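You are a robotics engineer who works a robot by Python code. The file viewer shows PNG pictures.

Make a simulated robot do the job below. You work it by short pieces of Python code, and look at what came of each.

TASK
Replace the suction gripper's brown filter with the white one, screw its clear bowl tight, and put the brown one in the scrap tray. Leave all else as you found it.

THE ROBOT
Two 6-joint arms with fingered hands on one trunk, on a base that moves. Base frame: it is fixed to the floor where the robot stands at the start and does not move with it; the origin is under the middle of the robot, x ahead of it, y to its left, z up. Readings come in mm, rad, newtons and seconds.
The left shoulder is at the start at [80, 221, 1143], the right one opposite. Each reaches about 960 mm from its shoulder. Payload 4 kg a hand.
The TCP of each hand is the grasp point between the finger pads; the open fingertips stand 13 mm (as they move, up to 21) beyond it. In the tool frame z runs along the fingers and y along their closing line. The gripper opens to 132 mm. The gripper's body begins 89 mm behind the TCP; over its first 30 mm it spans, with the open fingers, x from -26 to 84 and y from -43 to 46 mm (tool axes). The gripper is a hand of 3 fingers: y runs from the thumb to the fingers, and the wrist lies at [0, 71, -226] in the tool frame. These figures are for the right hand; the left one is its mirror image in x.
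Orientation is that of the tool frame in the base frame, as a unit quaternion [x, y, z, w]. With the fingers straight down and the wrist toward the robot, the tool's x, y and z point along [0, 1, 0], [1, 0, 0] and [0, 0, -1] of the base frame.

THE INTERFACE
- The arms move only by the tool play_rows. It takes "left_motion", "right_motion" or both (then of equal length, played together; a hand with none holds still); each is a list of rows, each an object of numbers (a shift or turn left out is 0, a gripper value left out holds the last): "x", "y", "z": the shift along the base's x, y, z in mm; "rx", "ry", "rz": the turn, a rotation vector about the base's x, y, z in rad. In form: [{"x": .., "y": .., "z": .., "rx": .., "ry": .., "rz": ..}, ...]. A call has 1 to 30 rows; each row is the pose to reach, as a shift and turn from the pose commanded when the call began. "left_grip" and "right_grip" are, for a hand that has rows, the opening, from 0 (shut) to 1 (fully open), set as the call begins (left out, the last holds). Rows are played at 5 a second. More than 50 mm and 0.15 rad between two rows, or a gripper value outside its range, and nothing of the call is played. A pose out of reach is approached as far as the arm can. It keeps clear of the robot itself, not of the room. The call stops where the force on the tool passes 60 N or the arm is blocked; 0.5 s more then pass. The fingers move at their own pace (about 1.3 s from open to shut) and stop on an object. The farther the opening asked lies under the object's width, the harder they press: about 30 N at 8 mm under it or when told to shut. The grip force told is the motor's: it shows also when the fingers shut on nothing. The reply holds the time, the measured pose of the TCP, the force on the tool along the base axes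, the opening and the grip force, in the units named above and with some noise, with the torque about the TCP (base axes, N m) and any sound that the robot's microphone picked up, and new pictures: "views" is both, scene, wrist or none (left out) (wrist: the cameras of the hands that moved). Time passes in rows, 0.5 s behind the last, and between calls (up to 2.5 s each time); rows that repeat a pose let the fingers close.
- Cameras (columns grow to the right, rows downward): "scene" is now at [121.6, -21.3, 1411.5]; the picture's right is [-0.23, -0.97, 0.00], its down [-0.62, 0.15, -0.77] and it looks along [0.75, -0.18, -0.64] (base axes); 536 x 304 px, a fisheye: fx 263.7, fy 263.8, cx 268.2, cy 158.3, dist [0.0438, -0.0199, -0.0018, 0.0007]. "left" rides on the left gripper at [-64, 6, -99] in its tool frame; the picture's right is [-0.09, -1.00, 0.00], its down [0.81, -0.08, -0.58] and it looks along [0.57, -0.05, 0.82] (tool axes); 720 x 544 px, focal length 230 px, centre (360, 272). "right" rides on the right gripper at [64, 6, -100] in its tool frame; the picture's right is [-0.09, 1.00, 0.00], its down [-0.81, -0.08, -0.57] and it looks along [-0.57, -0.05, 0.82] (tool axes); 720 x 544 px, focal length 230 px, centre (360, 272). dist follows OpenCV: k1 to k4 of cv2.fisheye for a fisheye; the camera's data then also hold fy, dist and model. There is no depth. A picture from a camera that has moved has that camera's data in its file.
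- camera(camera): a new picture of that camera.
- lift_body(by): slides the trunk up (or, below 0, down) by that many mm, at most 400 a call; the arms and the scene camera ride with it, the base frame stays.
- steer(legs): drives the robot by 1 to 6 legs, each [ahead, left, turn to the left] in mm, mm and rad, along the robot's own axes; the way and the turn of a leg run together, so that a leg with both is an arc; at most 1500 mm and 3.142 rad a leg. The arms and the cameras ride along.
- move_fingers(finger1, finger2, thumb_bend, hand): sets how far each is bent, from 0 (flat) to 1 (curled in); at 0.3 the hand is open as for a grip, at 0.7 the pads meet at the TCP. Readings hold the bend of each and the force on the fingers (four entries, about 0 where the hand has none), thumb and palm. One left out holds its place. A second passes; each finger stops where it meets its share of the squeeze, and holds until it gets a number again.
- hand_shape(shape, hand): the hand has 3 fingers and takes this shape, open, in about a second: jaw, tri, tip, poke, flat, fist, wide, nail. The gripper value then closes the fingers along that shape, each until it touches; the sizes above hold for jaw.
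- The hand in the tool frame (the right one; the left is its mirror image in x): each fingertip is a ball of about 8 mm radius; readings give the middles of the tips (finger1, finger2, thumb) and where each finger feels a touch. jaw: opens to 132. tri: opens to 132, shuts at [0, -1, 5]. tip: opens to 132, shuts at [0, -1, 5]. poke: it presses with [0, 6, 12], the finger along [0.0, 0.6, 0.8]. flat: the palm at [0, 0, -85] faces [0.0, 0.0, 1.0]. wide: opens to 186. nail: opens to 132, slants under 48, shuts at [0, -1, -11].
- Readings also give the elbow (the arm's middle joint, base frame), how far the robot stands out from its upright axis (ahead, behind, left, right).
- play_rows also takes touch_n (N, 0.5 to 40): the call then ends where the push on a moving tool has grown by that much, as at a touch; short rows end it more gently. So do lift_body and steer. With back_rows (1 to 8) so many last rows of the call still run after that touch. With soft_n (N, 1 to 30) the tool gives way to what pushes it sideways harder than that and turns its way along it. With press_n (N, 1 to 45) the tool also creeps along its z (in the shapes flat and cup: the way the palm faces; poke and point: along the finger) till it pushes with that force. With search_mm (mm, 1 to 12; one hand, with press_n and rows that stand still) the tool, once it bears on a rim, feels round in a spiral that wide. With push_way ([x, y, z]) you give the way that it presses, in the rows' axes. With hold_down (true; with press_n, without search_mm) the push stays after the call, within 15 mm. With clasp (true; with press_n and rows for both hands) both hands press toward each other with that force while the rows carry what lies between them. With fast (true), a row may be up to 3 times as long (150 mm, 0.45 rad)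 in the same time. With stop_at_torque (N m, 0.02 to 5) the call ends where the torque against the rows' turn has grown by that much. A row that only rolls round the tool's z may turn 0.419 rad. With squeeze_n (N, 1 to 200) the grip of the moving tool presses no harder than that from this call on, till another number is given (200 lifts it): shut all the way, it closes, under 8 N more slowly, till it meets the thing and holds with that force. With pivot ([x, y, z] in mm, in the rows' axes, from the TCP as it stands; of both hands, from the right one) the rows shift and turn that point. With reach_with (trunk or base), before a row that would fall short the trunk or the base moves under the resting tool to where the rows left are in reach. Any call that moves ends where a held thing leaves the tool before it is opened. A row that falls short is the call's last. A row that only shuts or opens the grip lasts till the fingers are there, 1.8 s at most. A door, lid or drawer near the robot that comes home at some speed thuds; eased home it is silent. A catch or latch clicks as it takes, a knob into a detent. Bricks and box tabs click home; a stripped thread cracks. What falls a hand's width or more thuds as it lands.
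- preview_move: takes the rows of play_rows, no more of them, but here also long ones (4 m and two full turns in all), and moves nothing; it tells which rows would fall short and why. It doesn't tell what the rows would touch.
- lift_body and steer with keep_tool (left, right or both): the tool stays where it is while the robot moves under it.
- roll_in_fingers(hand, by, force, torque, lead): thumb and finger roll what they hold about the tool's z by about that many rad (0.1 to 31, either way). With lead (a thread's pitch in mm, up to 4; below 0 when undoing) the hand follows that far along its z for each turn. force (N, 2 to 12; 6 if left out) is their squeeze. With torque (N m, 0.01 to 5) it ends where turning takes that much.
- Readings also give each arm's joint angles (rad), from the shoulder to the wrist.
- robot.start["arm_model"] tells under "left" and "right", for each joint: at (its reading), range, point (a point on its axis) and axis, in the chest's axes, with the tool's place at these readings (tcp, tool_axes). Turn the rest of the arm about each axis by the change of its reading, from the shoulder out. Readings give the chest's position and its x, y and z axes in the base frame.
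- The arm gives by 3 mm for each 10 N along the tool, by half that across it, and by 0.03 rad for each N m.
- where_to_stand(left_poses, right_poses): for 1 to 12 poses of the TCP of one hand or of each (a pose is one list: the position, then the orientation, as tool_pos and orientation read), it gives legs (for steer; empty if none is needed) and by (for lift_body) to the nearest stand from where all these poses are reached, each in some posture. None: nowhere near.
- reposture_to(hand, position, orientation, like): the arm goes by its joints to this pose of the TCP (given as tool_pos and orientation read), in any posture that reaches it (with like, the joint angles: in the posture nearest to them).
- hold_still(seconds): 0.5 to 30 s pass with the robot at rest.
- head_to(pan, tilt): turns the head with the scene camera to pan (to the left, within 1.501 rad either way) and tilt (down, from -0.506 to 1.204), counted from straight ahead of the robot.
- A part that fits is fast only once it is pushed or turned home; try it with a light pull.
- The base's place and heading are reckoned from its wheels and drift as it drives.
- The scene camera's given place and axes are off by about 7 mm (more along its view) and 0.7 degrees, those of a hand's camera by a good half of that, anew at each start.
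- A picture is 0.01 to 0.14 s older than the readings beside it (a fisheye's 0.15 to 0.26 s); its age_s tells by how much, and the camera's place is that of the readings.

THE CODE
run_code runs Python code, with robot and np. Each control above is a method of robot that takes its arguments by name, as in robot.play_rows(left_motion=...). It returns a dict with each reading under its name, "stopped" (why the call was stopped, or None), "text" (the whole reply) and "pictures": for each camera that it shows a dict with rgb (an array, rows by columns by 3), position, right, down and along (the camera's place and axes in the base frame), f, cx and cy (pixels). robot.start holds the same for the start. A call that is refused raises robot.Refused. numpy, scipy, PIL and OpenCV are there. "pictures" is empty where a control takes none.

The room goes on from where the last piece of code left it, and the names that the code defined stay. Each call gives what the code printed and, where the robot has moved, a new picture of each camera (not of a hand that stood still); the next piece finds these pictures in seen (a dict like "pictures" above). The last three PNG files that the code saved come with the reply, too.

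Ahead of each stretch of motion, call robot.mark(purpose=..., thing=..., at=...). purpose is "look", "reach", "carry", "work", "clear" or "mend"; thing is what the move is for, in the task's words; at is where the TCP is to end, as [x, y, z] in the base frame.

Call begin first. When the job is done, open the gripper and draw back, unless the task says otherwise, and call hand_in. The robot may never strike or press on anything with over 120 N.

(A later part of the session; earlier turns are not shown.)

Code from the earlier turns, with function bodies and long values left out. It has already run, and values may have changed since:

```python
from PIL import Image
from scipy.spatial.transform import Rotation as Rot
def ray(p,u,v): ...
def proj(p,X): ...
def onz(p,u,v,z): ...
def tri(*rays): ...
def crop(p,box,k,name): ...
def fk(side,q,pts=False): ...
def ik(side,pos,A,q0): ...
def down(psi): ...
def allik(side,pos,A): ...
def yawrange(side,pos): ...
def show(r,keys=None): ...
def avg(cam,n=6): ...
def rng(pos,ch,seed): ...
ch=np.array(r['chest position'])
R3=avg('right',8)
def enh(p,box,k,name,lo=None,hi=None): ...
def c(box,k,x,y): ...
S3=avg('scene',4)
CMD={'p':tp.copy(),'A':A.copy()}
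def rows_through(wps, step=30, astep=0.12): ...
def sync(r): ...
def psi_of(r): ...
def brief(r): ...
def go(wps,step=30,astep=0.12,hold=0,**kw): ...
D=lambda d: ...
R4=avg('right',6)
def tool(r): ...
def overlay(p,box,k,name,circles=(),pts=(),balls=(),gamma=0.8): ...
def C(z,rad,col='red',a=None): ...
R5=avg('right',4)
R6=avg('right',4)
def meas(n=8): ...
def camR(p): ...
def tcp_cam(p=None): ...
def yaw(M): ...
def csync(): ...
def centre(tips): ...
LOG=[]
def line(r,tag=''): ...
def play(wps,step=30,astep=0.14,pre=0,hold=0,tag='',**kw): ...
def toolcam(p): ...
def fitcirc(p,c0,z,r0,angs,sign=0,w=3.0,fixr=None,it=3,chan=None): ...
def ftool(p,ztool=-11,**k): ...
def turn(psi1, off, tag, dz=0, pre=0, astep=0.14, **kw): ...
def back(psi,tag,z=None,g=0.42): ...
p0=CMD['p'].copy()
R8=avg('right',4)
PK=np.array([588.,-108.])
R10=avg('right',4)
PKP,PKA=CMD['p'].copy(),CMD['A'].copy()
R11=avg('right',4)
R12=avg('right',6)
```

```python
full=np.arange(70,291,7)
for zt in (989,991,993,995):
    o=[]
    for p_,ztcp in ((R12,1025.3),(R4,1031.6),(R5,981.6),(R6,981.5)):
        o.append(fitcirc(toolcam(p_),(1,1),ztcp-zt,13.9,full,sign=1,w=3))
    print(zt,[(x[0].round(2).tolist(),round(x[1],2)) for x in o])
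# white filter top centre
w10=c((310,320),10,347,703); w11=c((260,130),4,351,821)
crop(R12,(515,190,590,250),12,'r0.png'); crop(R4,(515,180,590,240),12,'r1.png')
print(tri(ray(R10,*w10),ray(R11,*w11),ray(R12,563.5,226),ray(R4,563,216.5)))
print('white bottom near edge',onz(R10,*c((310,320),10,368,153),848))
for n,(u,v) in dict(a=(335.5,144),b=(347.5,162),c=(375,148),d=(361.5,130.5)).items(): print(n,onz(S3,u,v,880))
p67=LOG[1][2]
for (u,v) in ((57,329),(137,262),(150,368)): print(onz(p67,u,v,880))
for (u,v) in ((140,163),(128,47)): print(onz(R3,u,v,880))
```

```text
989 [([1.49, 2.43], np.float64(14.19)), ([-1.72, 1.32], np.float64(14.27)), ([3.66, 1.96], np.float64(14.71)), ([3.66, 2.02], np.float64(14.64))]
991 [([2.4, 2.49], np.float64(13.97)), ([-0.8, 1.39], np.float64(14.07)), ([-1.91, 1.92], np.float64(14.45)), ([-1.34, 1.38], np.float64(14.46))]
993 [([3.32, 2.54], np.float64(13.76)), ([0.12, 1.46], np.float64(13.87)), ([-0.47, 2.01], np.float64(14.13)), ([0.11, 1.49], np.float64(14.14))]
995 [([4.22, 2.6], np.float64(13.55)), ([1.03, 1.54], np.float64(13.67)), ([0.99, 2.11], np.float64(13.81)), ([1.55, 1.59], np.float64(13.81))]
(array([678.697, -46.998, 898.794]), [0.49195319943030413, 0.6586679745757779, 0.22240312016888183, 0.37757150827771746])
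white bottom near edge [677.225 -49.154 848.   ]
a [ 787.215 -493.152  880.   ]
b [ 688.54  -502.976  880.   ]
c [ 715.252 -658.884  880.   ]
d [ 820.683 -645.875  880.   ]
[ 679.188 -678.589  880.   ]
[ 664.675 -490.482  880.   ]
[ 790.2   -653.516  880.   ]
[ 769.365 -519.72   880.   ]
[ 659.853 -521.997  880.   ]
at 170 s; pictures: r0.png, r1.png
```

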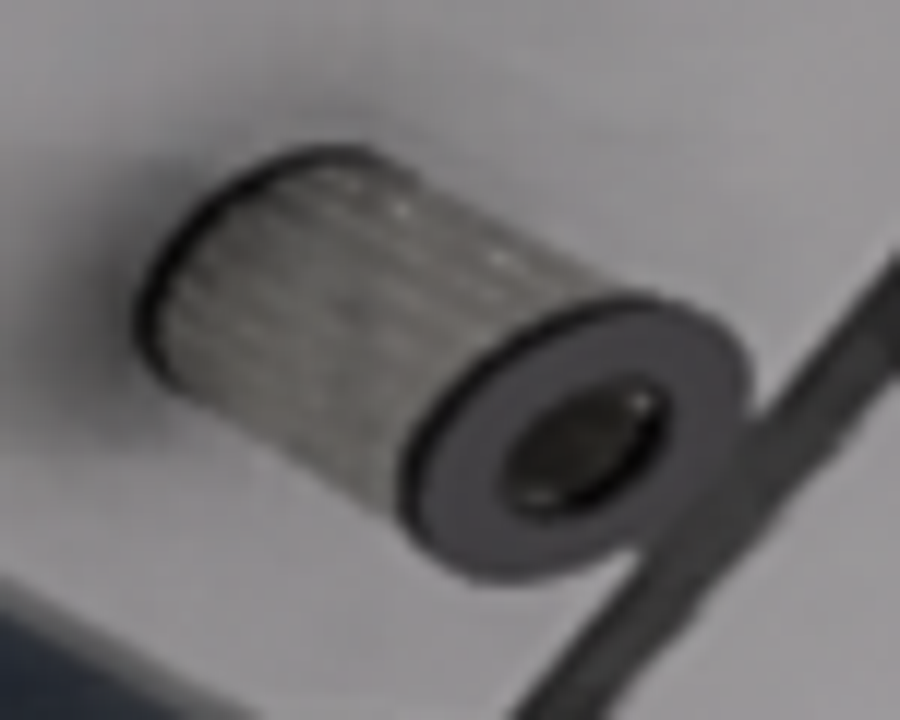

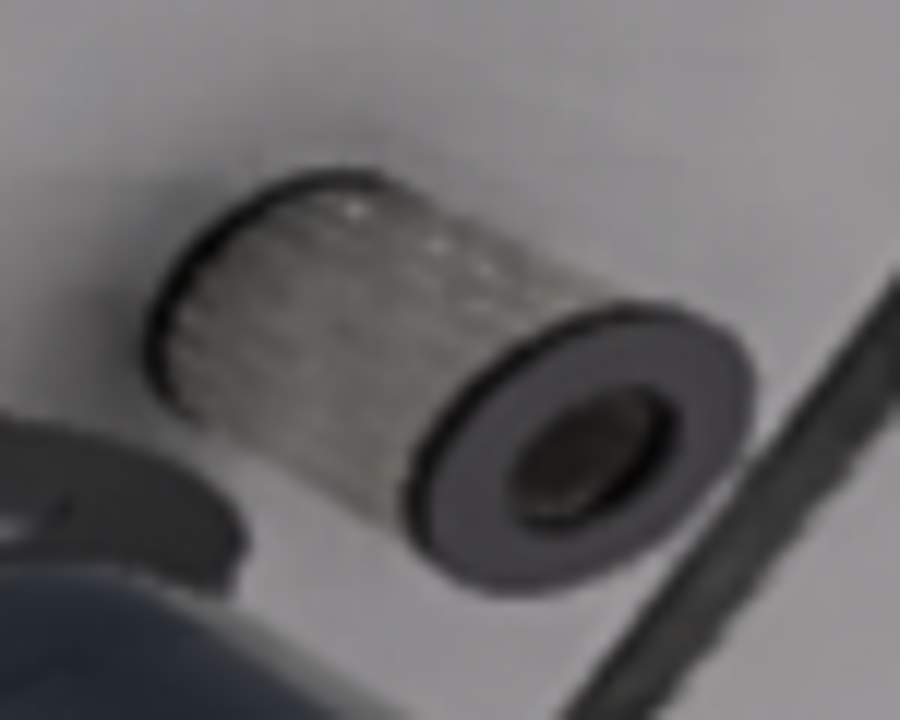

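```python
r=play([([715.2,-260.0,1005],None),([715.2,-260.0,982],None)],step=15,tag='down')
R13=avg('right',4)
print(fitcirc(toolcam(R13),(1,1),-13.5,13.8,full,sign=1,w=3))
r=play([(CMD['p'],None)],right_grip=0.0,squeeze_n=14,hold=2,tag='grip brown'); rb=r
print(r['right_fingertips'],r.get('right_touch'))
R14=avg('right',6); print(fitcirc(toolcam(R14),(1,1),-13.5,13.8,full,sign=1,w=3))
enh(R14,(290,160,440,320),7,'r0.png')
BP,BA=CMD['p'].copy(),CMD['A'].copy()
```

```text
down t=171.2 stop=None P=[ 715.486 -260.064  982.289] psi=115.1 z=[ 0.001 -0.002 -1.   ] F=[-0.2, -0.5, 0.2] mF=None T=[-0.04, -0.02, 0.01] w=48.5 gf=0.0 ff=[0.1, 0.1, 0.1, 0.0, 0.1, 0.0]
(array([3.034, 0.811]), np.float64(13.521724521040117), 0.04310678744394192)
grip brown t=173.4 stop=None P=[ 715.391 -260.05   981.955] psi=115.1 z=[ 0.002 -0.002 -1.   ] F=[-0.3, 1.1, -0.1] mF=[0.14, -0.01, 0.0] T=[0.0, -0.01, 0.0] w=20.4 gf=7.9 ff=[2.0, 1.5, 0.1, 0.1, 3.5, 0.0] ctr=[-3.247 -0.58 ] R=19.5 axis=[ 718.585 -259.209]
[[11.6, 12.0, 5.7], [-12.0, 16.8, 4.8], [-0.2, -19.8, 2.5]] [[6.5, 8.1, 5.2], [-7.3, 12.5, 4.0], [-0.8, -12.3, 3.3]]
(array([1.786, 1.02 ]), np.float64(13.893003808028897), 0.09139740185935175)
at 173 s; pictures: scene, right, r0.png
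```

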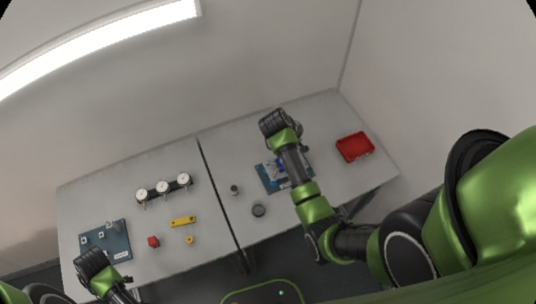

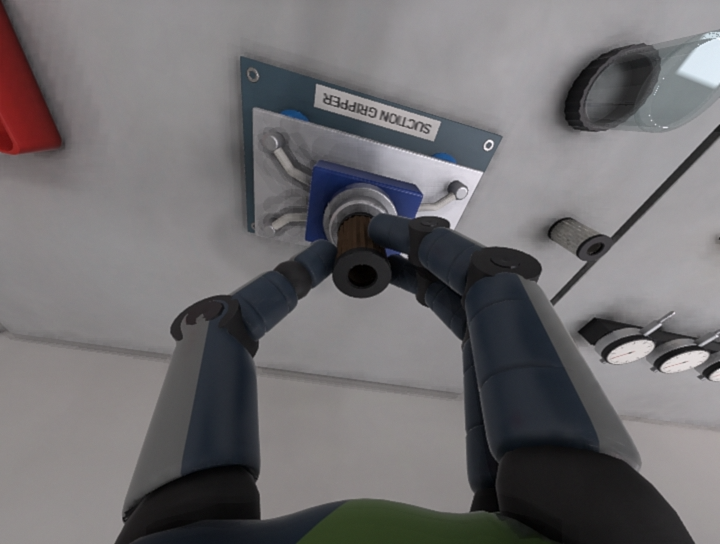

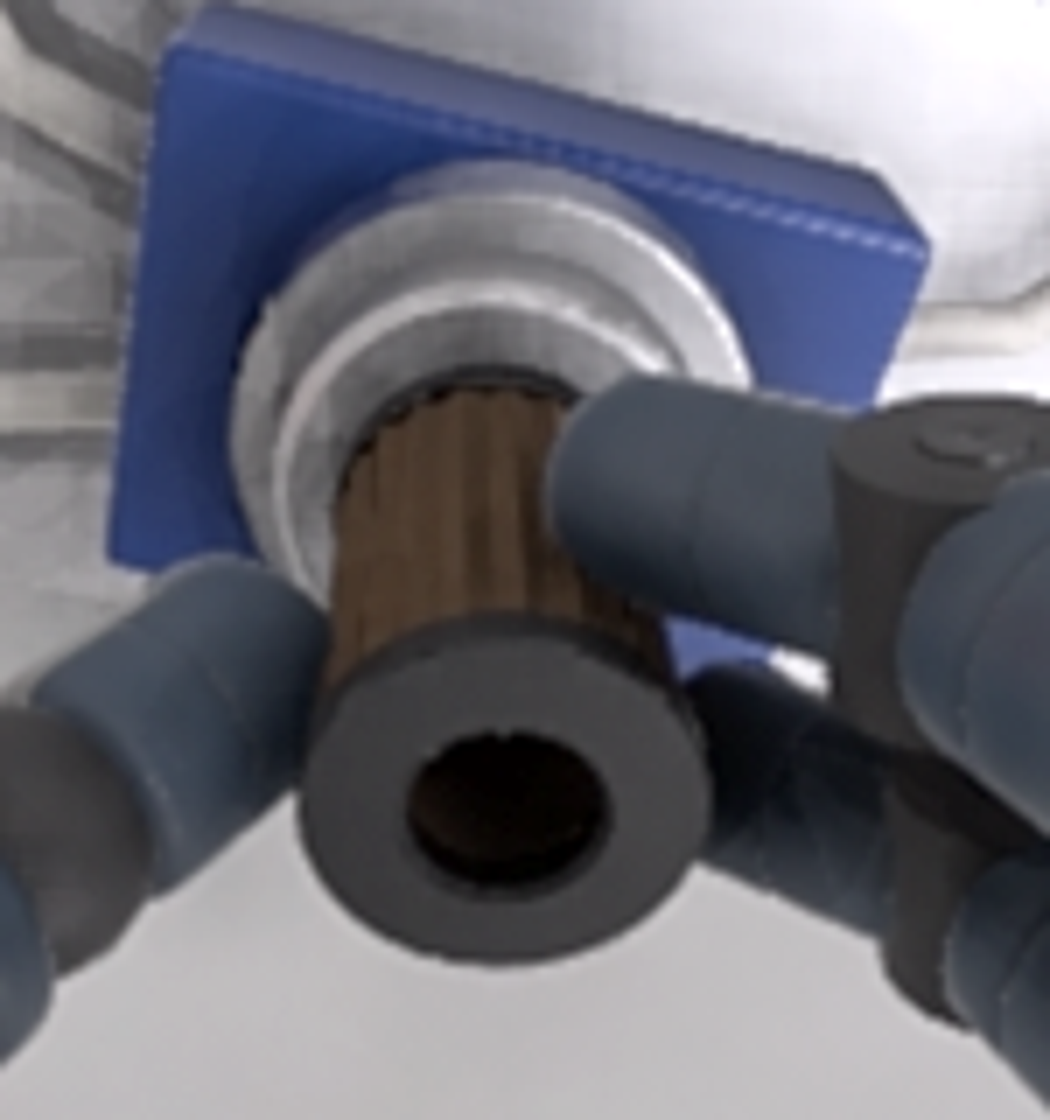

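```python
robot.mark(purpose='work',thing='brown filter',at=[715,-260,1035])
r=play([(BP+[0,0,15],None,4),(BP+[0,0,54],None,13)],pre=1,touch_n=14,tag='pull')
print(r['right_fingertips'],r.get('right_touch'))
R15=avg('right',6); print(fitcirc(toolcam(R15),(1,1),-13.5,13.8,full,sign=1,w=3))
enh(R15,(290,140,440,320),6,'r0.png')
```

```text
pull t=176.5 stop=None P=[ 715.051 -260.284 1037.088] psi=115.0 z=[ 0.003  0.    -1.   ] F=[-0.6, 0.1, 0.0] mF=None T=[0.03, 0.0, -0.01] w=19.3 gf=9.9 ff=[3.8, 4.1, 0.0, 0.0, 7.5, 0.0] ctr=[-2.046 -0.457] R=18.4 axis=[ 717.113 -259.83 ]
[[12.0, 11.5, 4.8], [-11.8, 15.2, 3.8], [-0.1, -18.8, 3.4]] [[6.4, 6.9, 5.0], [-6.8, 10.8, 4.0], [0.9, -12.5, 3.2]]
(array([2.476, 1.246]), np.float64(14.58916192782476), 0.24073510385754116)
at 177 s; pictures: scene, right, r0.png
```

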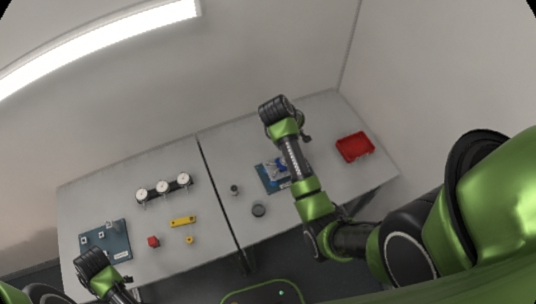

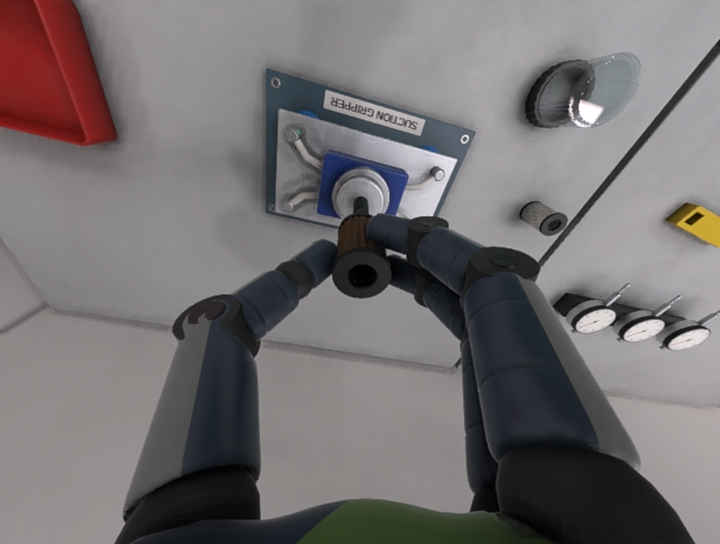

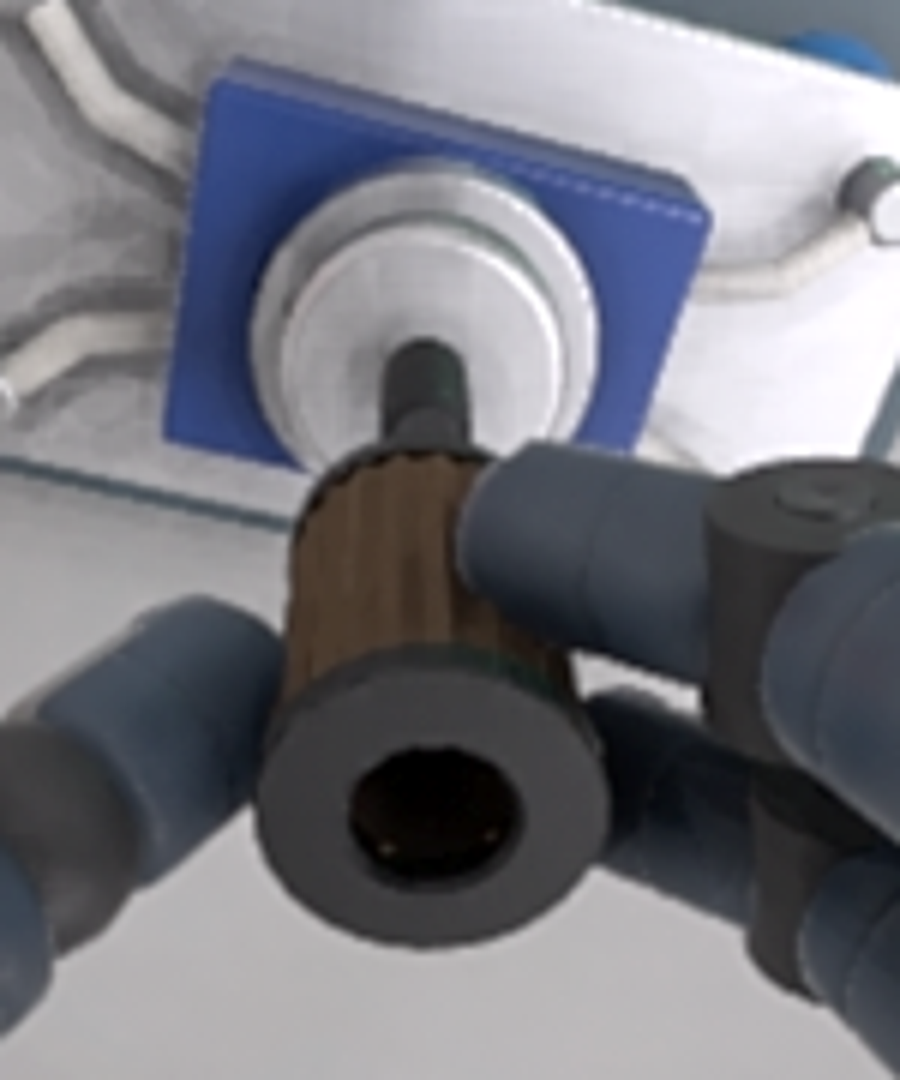

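```python
TR=np.array([716.,-572.])
wp=[([716,-330,1037],D(113)),([716,-470,1005],D(108)),([716,-550,965],D(104)),([*TR,930],D(103))]
rows,_,_=rows_through(wp+[([*TR,880],None)],35)
pv=robot.preview_move(right_motion=rows); print(pv['text'])
q,e=ik('right',np.array([*TR,880])-ch,D(103),rb['right_joint angles']); print(q,e)
```

```text
every row is in reach
right fingertips at the last pose, as now bent (base frame): [[702.0, -564.0, 875.0], [724.0, -554.0, 876.0], [720.0, -591.0, 877.0]]
[0.543 0.563 0.    0.7   2.481 0.854 1.141] 4.7439180640712144e-15
at 177 s; pictures: scene
```

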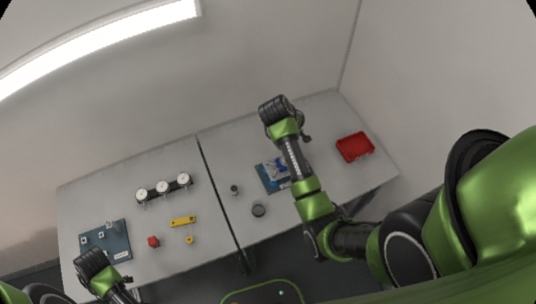

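```python
robot.mark(purpose='carry',thing='brown filter',at=[716,-572,886])
r=play(wp,step=35,tag='to tray')
R16=avg('right',2)
P,M=tcp_cam(R16)
overlay(R16,(180,60,560,380),3,'r0.png',circles=[([*TR,853],14,'lime')])
```

```text
to tray t=180.1 stop=None P=[ 717.278 -572.817  930.497] psi=102.9 z=[ 0.002 -0.004 -1.   ] F=[-0.4, 0.0, 0.2] mF=None T=[0.02, 0.0, 0.01] w=18.5 gf=9.9 ff=[3.9, 5.0, 0.0, 0.0, 7.5, 0.0] ctr=[-2.202 -0.394] R=18.5 axis=[ 719.523 -572.729]
at 180 s; pictures: scene, right, r0.png
```

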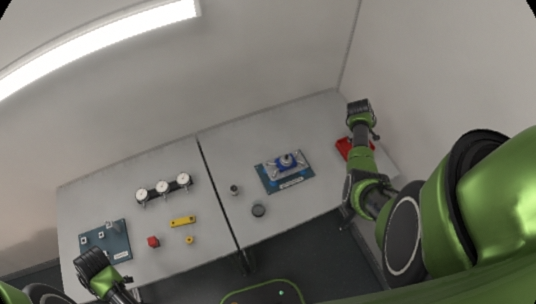

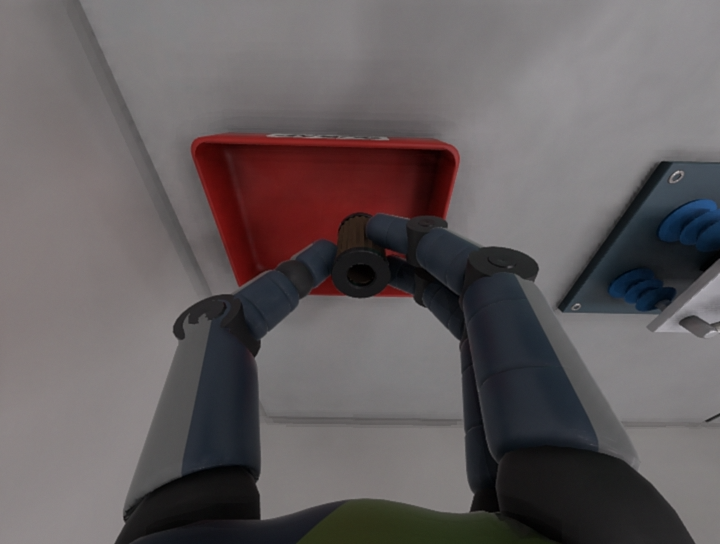

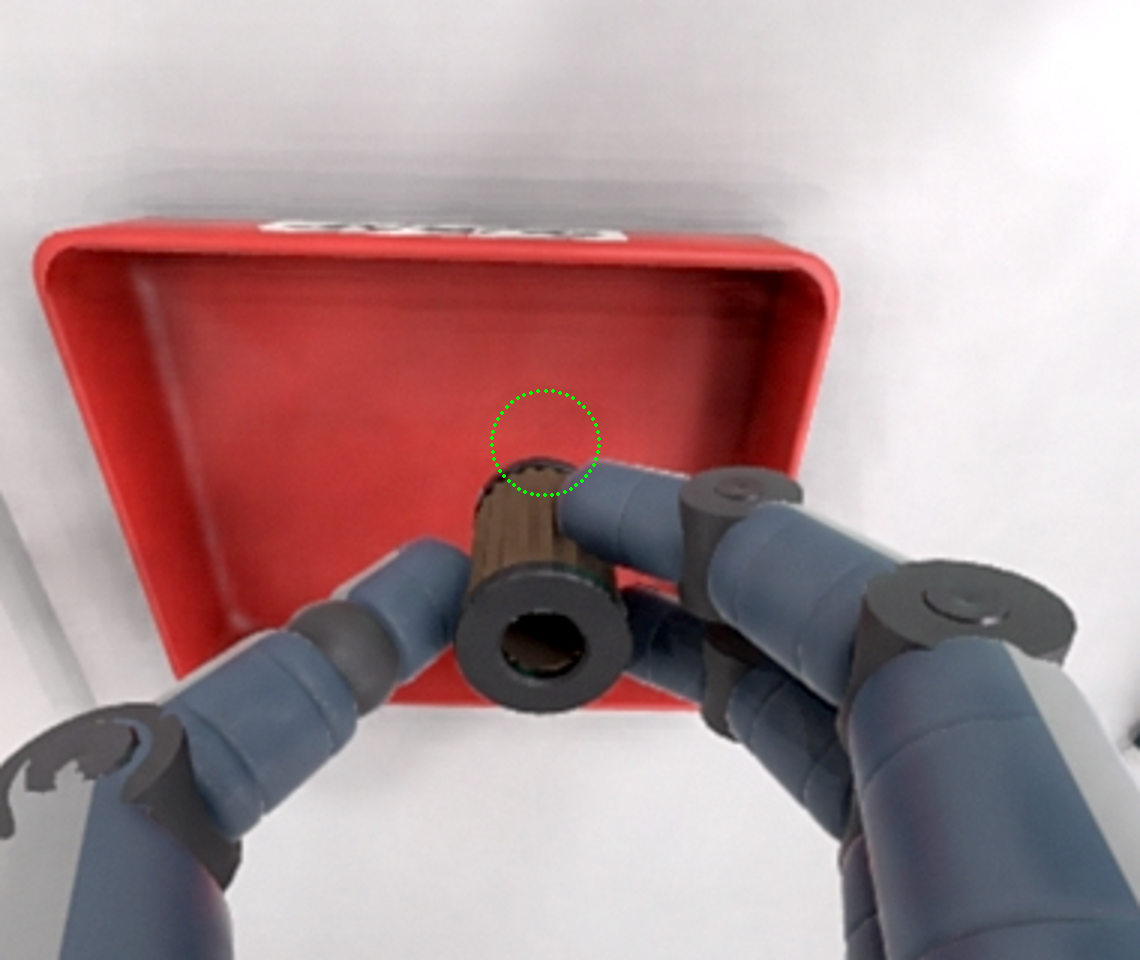

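```python
r=play([([716,-579,905],None,12),([716,-580,872],None,4)],touch_n=2.5,tag='down')
R17=avg('right',2)
```

```text
down t=183.1 stop=stopped in row 10 (right hand): the force on the tool changed by as much as was asked; the commanded pose now lies on the row's line, as far along as the tool got P=[ 717.821 -580.105  885.234] psi=103.0 z=[-0.    -0.004 -1.   ] F=[-0.7, 0.3, 1.0] mF=None T=[0.02, 0.01, 0.0] w=18.6 gf=11.2 ff=[5.0, 5.9, 0.0, 0.0, 9.3, 0.1] ctr=[-2.202 -0.394] R=18.5 axis=[ 720.053 -580.017] | stopped in row 10 (right hand): the force on the tool changed by as much as was asked; the commanded pose now lies on the row's line, as far along as the tool got
at 183 s; pictures: scene, right
```

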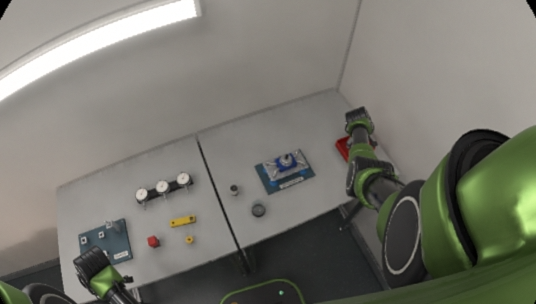

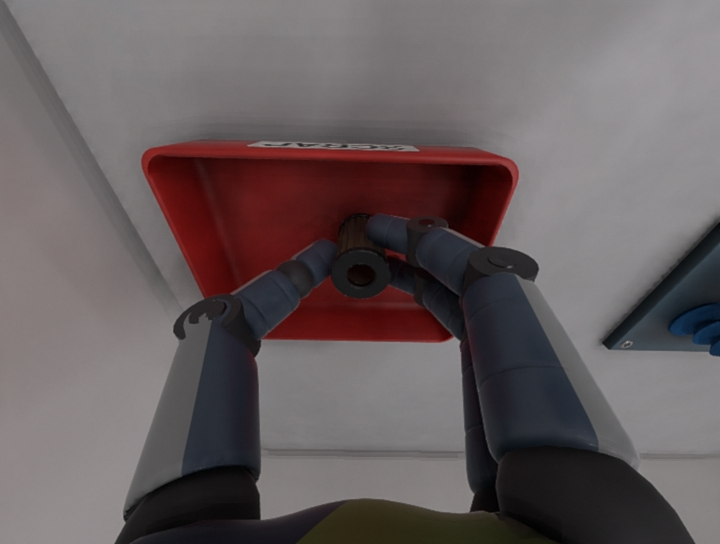

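```python
robot.mark(purpose='clear',thing='brown filter',at=[717,-578,935])
p0=CMD['p'].copy()
r=play([(p0+[0,0,50],None)],step=25,pre=2,right_grip=0.36,tag='release')
R18=avg('right',2)
robot.mark(purpose='reach',thing='white filter',at=[681,-47,883])
r=play([([714,-545,975],D(104)),([708,-440,1010],D(107)),([700,-300,1020],D(111)),([692,-190,1012],D(114)),([685,-100,975],D(115)),([682,-58,945],D(115)),([681,-47,926],D(115))],step=40,tag='to white')
R19=avg('right',6)
for zt in (24,27,30,33): print(zt,fitcirc(toolcam(R19),(2,1),zt,13.6,full,sign=1,w=4), fitcirc(toolcam(R12),(2,1),zt,13.6,full,sign=1,w=4))
enh(R19,(300,150,430,290),7,'r0.png'); Image.fromarray(R18['rgb']).save('r1.png')
```

```text
release t=185.3 stop=None P=[ 715.86  -581.009  935.278] psi=102.8 z=[ 0.002 -0.004 -1.   ] F=[-0.3, 0.5, 0.9] mF=None T=[0.03, 0.01, 0.01] w=47.5 gf=0.1 ff=[0.0, 0.0, 0.0, 0.0, 0.0, 0.1]
to white t=190.1 stop=None P=[679.553 -46.911 926.942] psi=114.9 z=[ 0.005 -0.002 -1.   ] F=[0.9, -0.1, 0.3] mF=None T=[0.05, 0.02, 0.0] w=47.5 gf=0.0 ff=[0.0, 0.0, 0.0, 0.1, 0.0, 0.0]
24 (array([0.867, 2.815]), np.float64(12.874259870853374), 0.017109209093270294) (array([7.12 , 2.766]), np.float64(12.902300450323438), 0.05010194196356199)
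27 (array([-0.659,  2.734]), np.float64(13.184201561651788), 0.035034686616121746) (array([5.745, 2.692]), np.float64(13.209910436874093), 0.04875116407603475)
30 (array([-2.186,  2.657]), np.float64(13.499682598377484), 0.037176905356791856) (array([4.372, 2.608]), np.float64(13.524197013231605), 0.04711580990695374)
33 (array([1.943, 2.184]), np.float64(12.956952500577836), 0.7473722813208683) (array([2.993, 2.525]), np.float64(13.835752806750188), 0.05144476060888792)
at 190 s; pictures: scene, right, r0.png, r1.png
```

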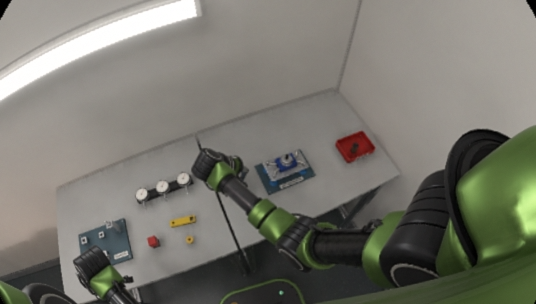

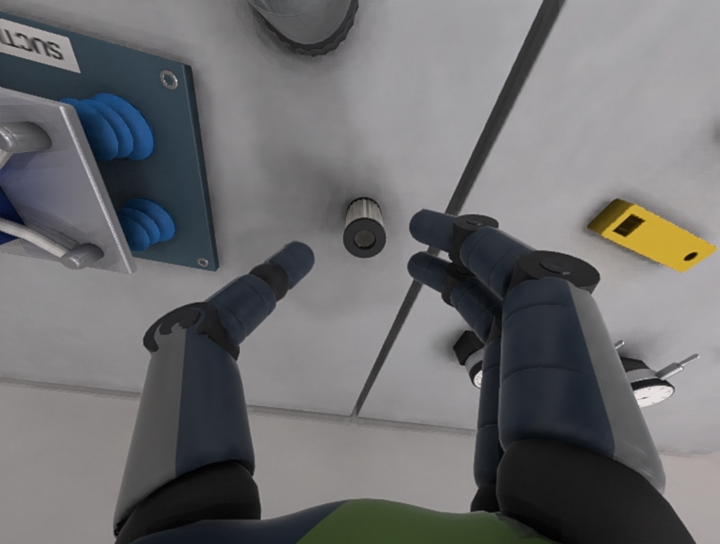

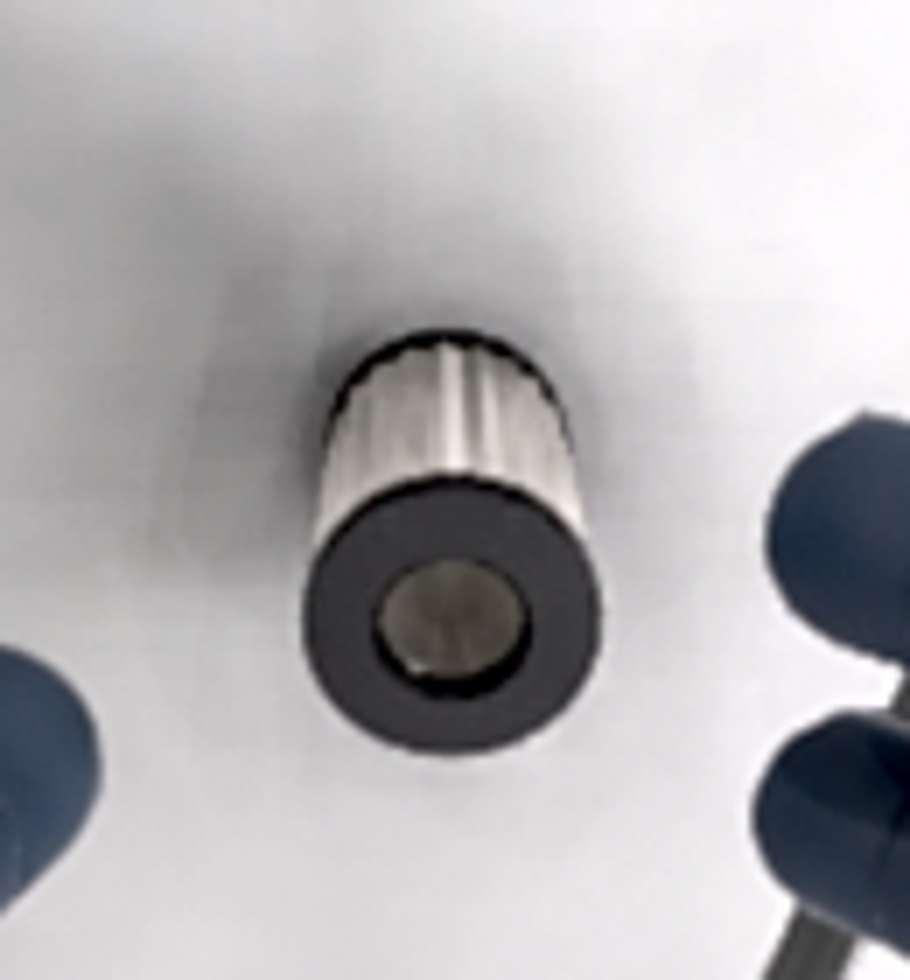

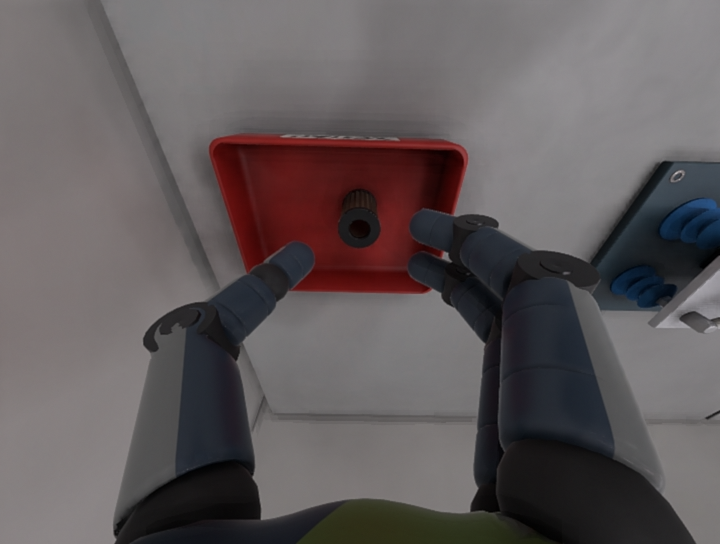

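```python
r=play([([686.9,-43.5,908],None),([686.9,-43.5,882],None)],step=15,tag='down')
R20=avg('right',4)
f=fitcirc(toolcam(R20),(3,1),-13.5,13.6,full,sign=1,w=3); print(f)
if np.hypot(f[0][0]-4.0,f[0][1]-1.0)<2.0:
    r=play([(CMD['p'],None)],right_grip=0.0,squeeze_n=14,hold=3,tag='grip white'); rw=r
    print(r['right_fingertips'],r.get('right_touch'))
R21=avg('right',6); enh(R21,(290,160,440,320),7,'r0.png')
```

```text
down t=191.3 stop=None P=[684.539 -44.628 883.548] psi=114.8 z=[ 0.003 -0.002 -1.   ] F=[0.7, -0.5, 0.0] mF=None T=[-0.07, 0.01, -0.04] w=47.5 gf=0.0 ff=[0.0, 0.0, 0.0, 0.1, 0.0, 0.1]
(array([3.562, 2.121]), np.float64(13.61981695248423), 0.040317758024177586)
grip white t=193.5 stop=None P=[684.354 -44.611 883.66 ] psi=114.8 z=[ 0.003 -0.002 -1.   ] F=[0.2, -0.1, 0.3] mF=[-0.06, -0.05, 0.19] T=[-0.03, -0.01, -0.02] w=18.5 gf=10.6 ff=[3.6, 5.7, 0.0, 0.1, 9.1, 0.0] ctr=[-1.945  0.808] R=19.0 axis=[685.796 -43.071]
[[12.1, 13.6, 4.9], [-12.2, 16.8, 4.9], [-0.1, -18.1, 4.3]] [[7.8, 8.4, 4.4], [-10.6, 11.7, 4.9], [-2.1, -11.6, 3.9]]
at 194 s; pictures: scene, right, r0.png
```

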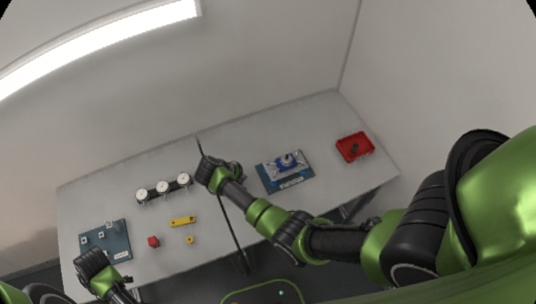

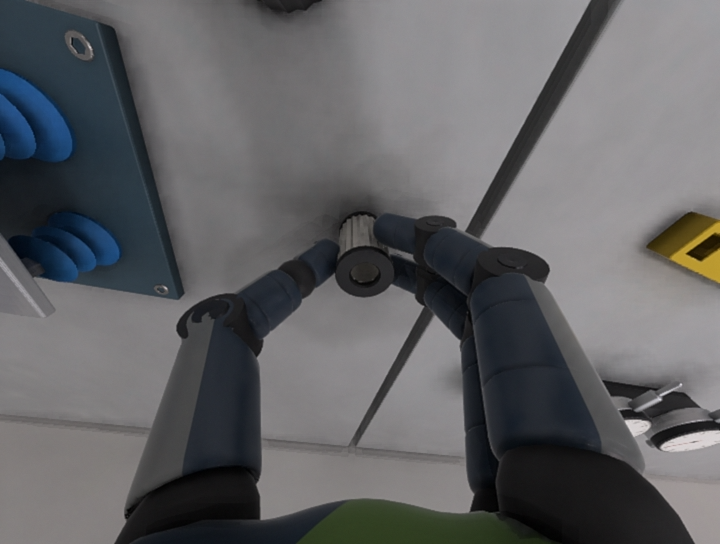

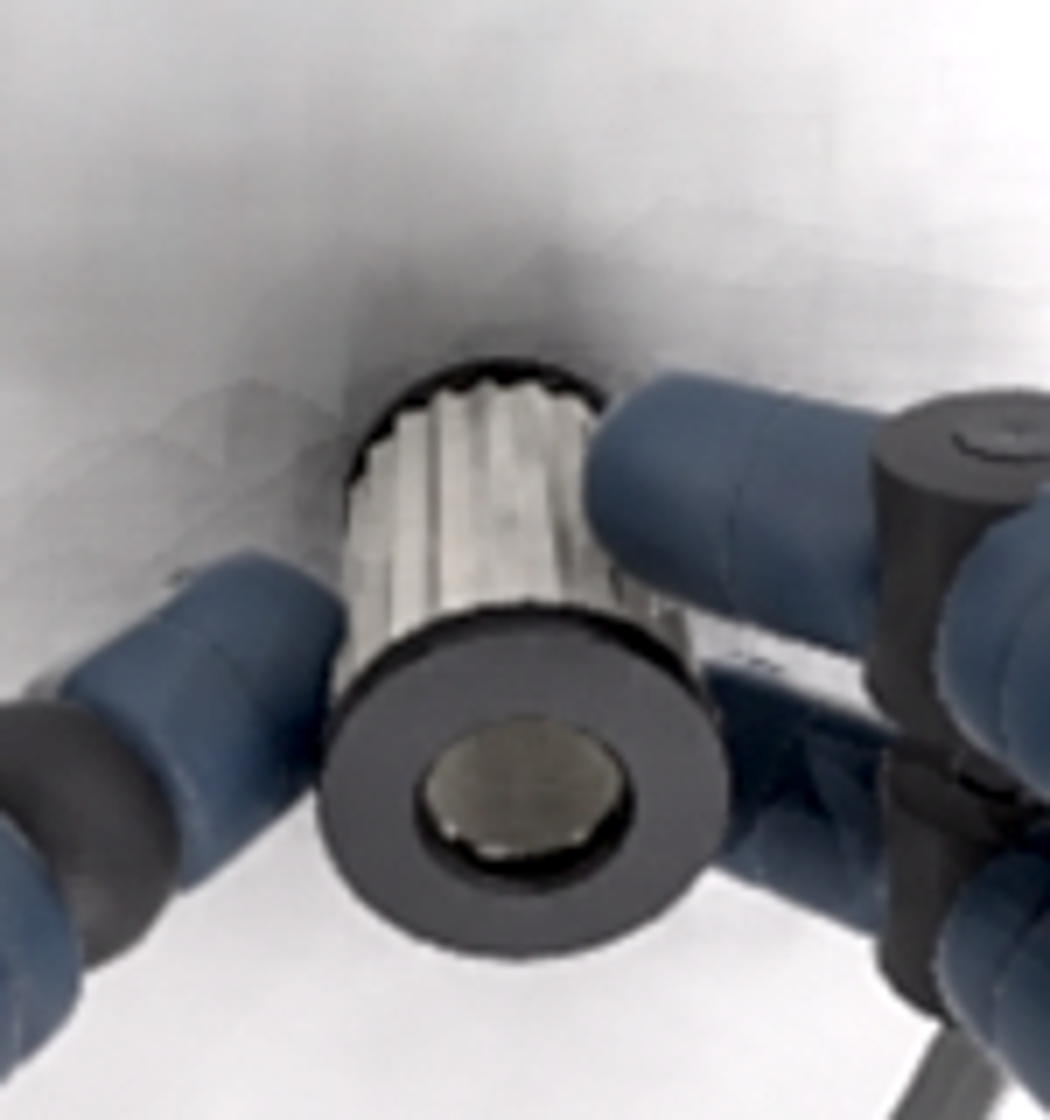

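```python
CMD['p']+=np.array([-1.8,-0.8,1.2])
robot.mark(purpose='carry',thing='white filter',at=[715,-260,982])
r=play([([686,-47,915],None,16),([690,-80,975],None),([699,-140,1022],None),([710,-215,1036],None),([715.2,-260.5,1034],None,16)],step=30,tag='carry white')
print(r['right_fingertips'],r.get('right_touch'))
R22=avg('right',8); enh(R22,(290,140,440,320),6,'r0.png')
half=np.arange(110,275,6)
for n,p_ in dict(R13=R13,R14=R14,R15=R15,R20=R20,R21=R21,R22=R22).items():
    tc=toolcam(p_)
    print(n,'top',fitcirc(tc,(2.5,1.5),-13.5,13.6,np.arange(130,250,5),sign=1,w=2,fixr=13.55),'bot',fitcirc(tc,(2.5,1.5),31.5,13.6,np.arange(-60,31,5),sign=1,w=3,fixr=13.55))
```

```text
carry white t=196.8 stop=None P=[ 715.643 -260.454 1034.147] psi=114.9 z=[ 0.002  0.    -1.   ] F=[-0.5, 0.4, -0.2] mF=None T=[-0.01, 0.0, 0.01] w=18.0 gf=13.7 ff=[4.8, 7.9, 0.0, 0.1, 12.0, 0.0] ctr=[-0.976  0.381] R=18.6 axis=[ 716.38  -259.696]
[[12.1, 13.6, 4.9], [-11.8, 15.5, 4.9], [-0.3, -18.2, 2.1]] [[7.5, 8.5, 3.7], [-9.9, 10.5, 5.2], [-1.9, -12.0, 4.0]]
R13 top (array([3.063, 0.81 ]), 13.55, 0.046189098611602475) bot (array([2.44 , 0.808]), 13.55, 0.04851012951954381)
R14 top (array([1.357, 0.858]), 13.55, 0.04878664848784364) bot (array([1.965, 0.228]), 13.55, 0.05835533167814333)
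R15 top (array([1.266, 0.872]), 13.55, 0.04531180781472077) bot (array([ 0.965, -0.313]), 13.55, 0.33317587323419673)
R20 top (array([3.486, 2.09 ]), 13.55, 0.002617139155533188) bot (array([3.242, 2.073]), 13.55, 0.05032208402888827)
R21 top (array([1.813, 2.208]), 13.55, 0.04927155315594334) bot (array([2.232, 1.336]), 13.55, 0.04534144150610331)
R22 top (array([1.555, 1.951]), 13.55, 0.04309436073302919) bot (array([1.786, 0.305]), 13.55, 0.17001079651417328)
at 197 s; pictures: scene, right, r0.png
```

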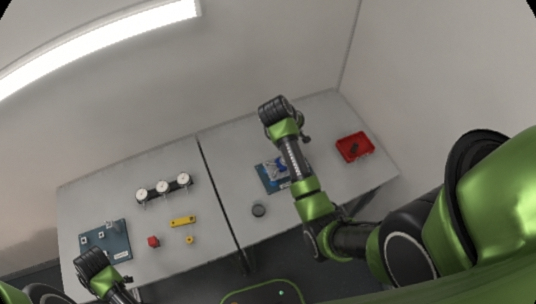

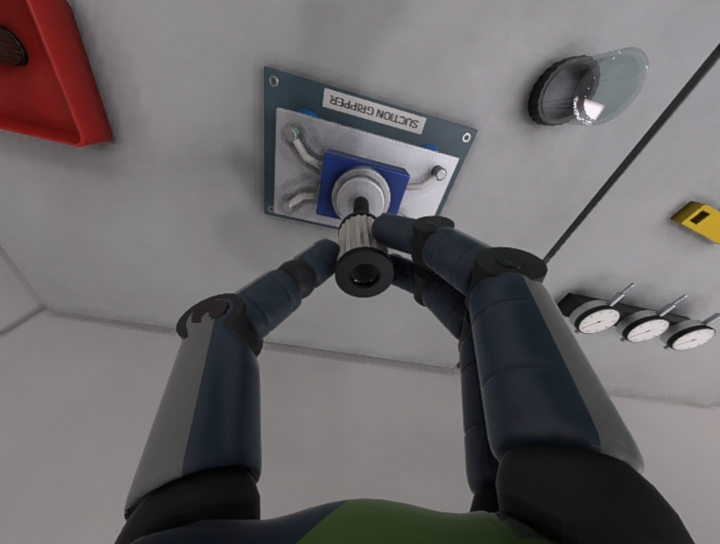

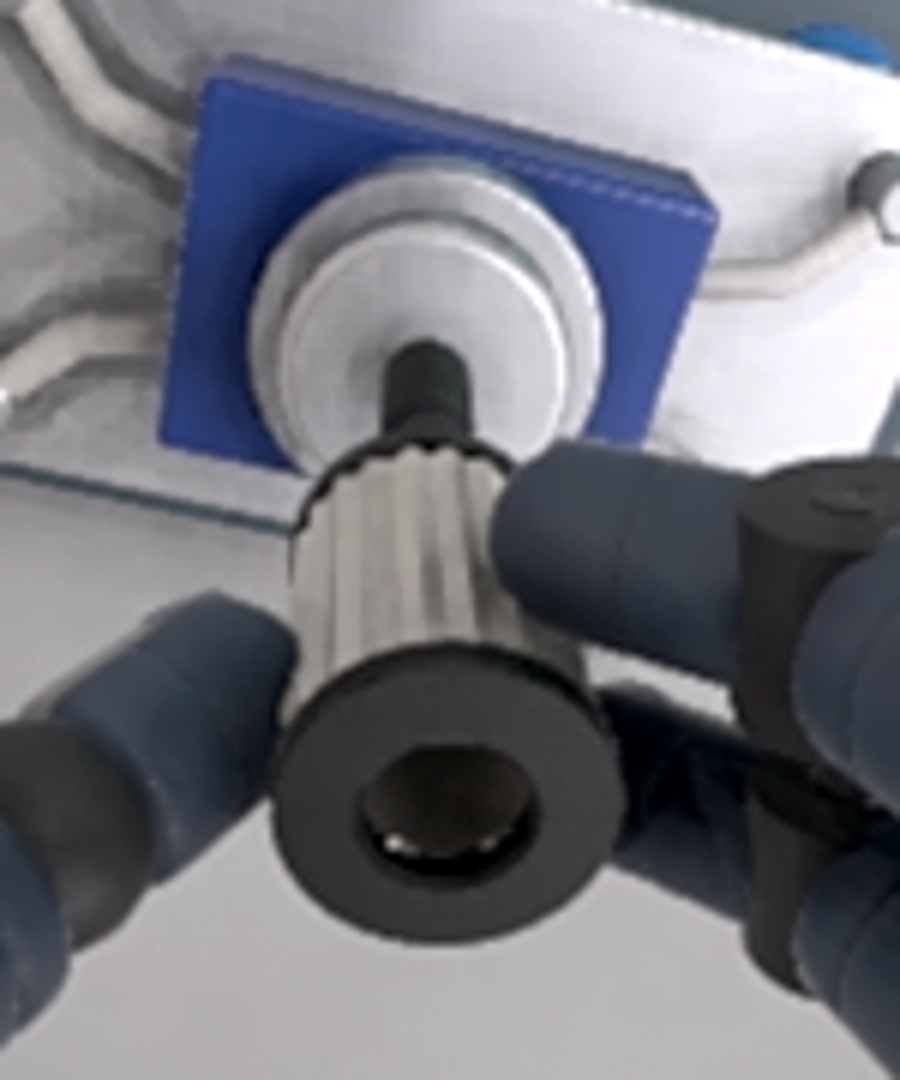

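```python
def neck(p_,zt,r0=19.5,**k): return fitcirc(toolcam(p_),(2.3,1),zt,r0,np.arange(-100,101,5),sign=-1,w=2.0,**k)
def flange(p_,zt,r0=25.5,**k): return fitcirc(toolcam(p_),(2.3,1),zt,r0,np.r_[np.arange(-110,-25,5),np.arange(25,111,5)],sign=-1,w=2.5,chan=0,**k)
for n,p_,zt in (('R12',R12,74.8),('R13',R13,31.5),('R15',R15,86),('R22',R22,83.6)):
    print(n,neck(p_,zt),flange(p_,zt+9))
tc=toolcam(R15)
for v in (338,408):
    o,d=ray(tc,*c((290,140),6,426,v)); print(o+d*((2.3+5.8)-o[0])/d[0])
print([onz(tc,*c((290,140),6,u,385),86) for u in (383,468)])
print(fitcirc(toolcam(R22),(1.5,2),-13.5,7,np.arange(90,271,7),sign=1,w=1.5))
```

```text
R12 (array([4.656, 1.855]), np.float64(19.160965641719457), 0.14843881759862043) (array([4.543, 2.497]), np.float64(24.359227000671765), 0.09204690457328013)
R13 (array([3.593, 0.309]), np.float64(19.047794450172194), 0.05198831759108202) (array([3.191, 0.731]), np.float64(24.268297709116332), 0.054010447202649914)
R15 (array([3.237, 0.258]), np.float64(18.912396252718946), 0.11370896080013537) (array([2.813, 0.835]), np.float64(24.33863647182522), 0.054803872723216074)
R22 (array([3.739, 0.5  ]), np.float64(19.09804898222329), 0.10105188046428282) (array([3.332, 1.096]), np.float64(24.54465753863015), 0.049569046240538484)
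[ 8.1    1.471 85.885]
[ 8.1    1.413 58.813]
[array([ 2.301, -4.94 , 86.   ]), array([ 1.222,  6.574, 86.   ])]
(array([1.34 , 2.722]), np.float64(6.90131136642362), 0.3246861609059075)
at 197 s; pictures: none, as the robot has not moved
```

```python
p0,A0=CMD['p'].copy(),CMD['A'].copy()
axis_t=np.array([-0.6,1.5,-45.]); axis_t/=np.linalg.norm(axis_t)
v=A0@axis_t; rv=np.cross(v,[0,0,1.]); A1=Rot.from_rotvec(rv).as_matrix()@A0
bt=np.array([-1,-0.5,33.])
p1=p0+A0@bt-A1@bt+A0@np.array([0.8,0.75,0]); print(rv,p1-p0)
w=[([p1[0],p1[1],1016],A1,9),([p1[0],p1[1],1002],A1,3.5),([p1[0],p1[1],977],A1,4.2)]
r=play(w,touch_n=3,tag='insert')
R23=avg('right',6); enh(R23,(290,150,440,320),6,'r0.png')
print(r['right_fingertips'])
```

```text
[ 0.036  0.002 -0.   ] [-0.976 -0.84  -0.018]
insert t=200.2 stop=stopped in row 13 (right hand): the force on the tool changed by as much as was asked; the commanded pose now lies on the row's line, as far along as the tool got P=[ 715.643 -260.474  982.715] psi=114.9 z=[ 0.002  0.032 -0.999] F=[0.9, 1.2, 0.6] mF=None T=[0.02, 0.0, -0.01] w=18.1 gf=14.2 ff=[5.0, 10.0, 0.1, 0.1, 13.3, 0.1] ctr=[-1.488  0.207] R=18.4 axis=[ 716.912 -259.501] | stopped in row 13 (right hand): the force on the tool changed by as much as was asked; the commanded pose now lies on the row's line, as far along as the tool got
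[[11.8, 13.0, 4.5], [-11.8, 15.5, 4.9], [-0.3, -18.2, 2.1]]
at 200 s; pictures: scene, right, r0.png
```

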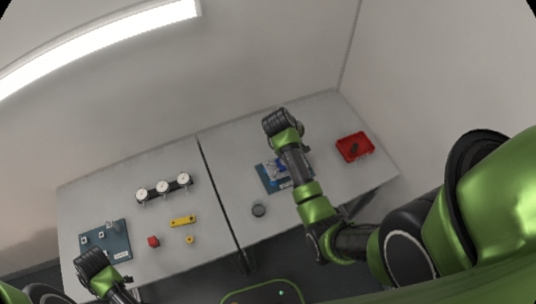

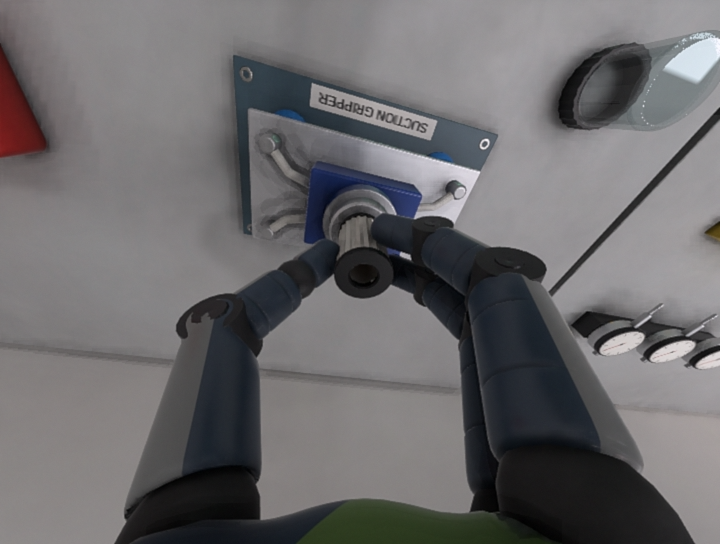

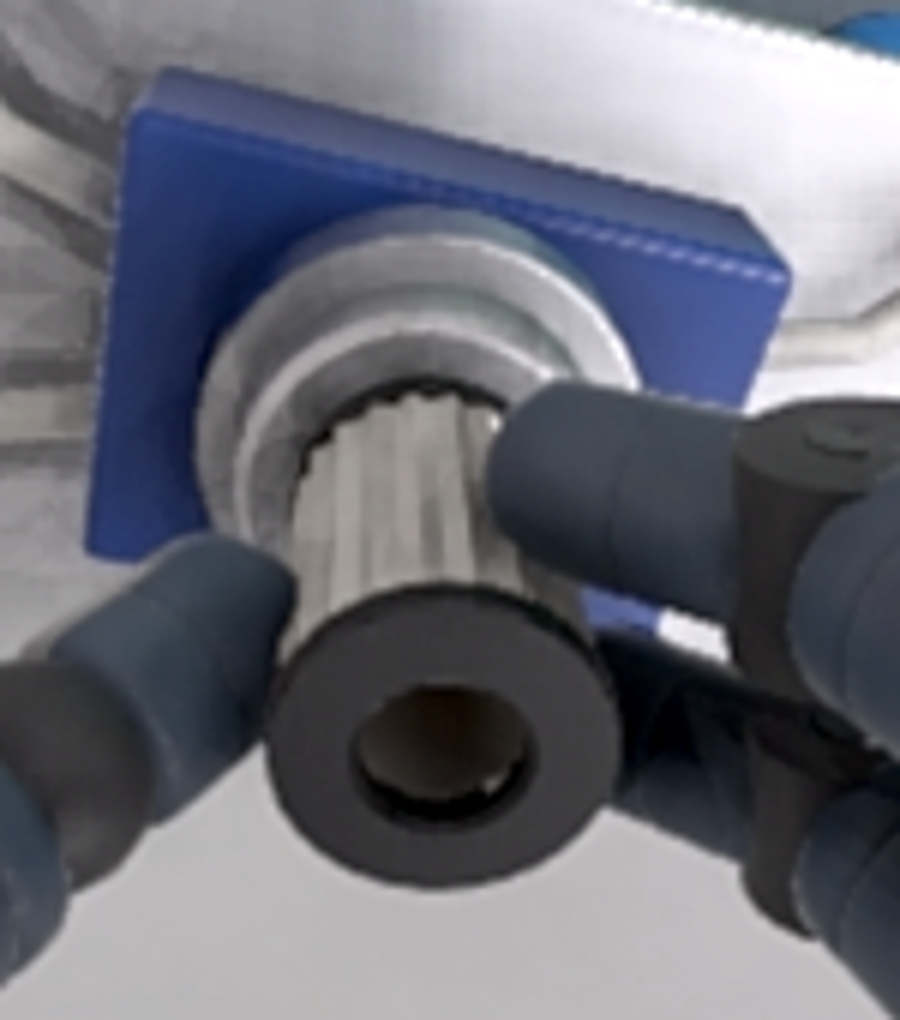

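```python
robot.mark(purpose='work',thing='white filter',at=[715.5,-260.5,982])
r=play([(CMD['p'],None)],hold=4,press_n=7,push_way=[0,0,-1],tag='press')
R24=avg('right',6); enh(R24,(290,150,440,320),6,'r0.png'); enh(R14,(290,150,440,320),6,'r1.png')
```

```text
press t=201.4 stop=None P=[ 714.199 -260.098  980.16 ] psi=114.9 z=[-0.001  0.031 -1.   ] F=[2.9, -0.1, 6.9] mF=[2.57, -0.18, 5.12] T=[-0.02, -0.02, 0.06] w=19.0 gf=14.1 ff=[4.7, 10.2, 0.0, 0.0, 14.1, 0.0] ctr=[-1.22   0.103] R=18.3 axis=[ 715.257 -259.334]
at 201 s; pictures: scene, r0.png, r1.png
```

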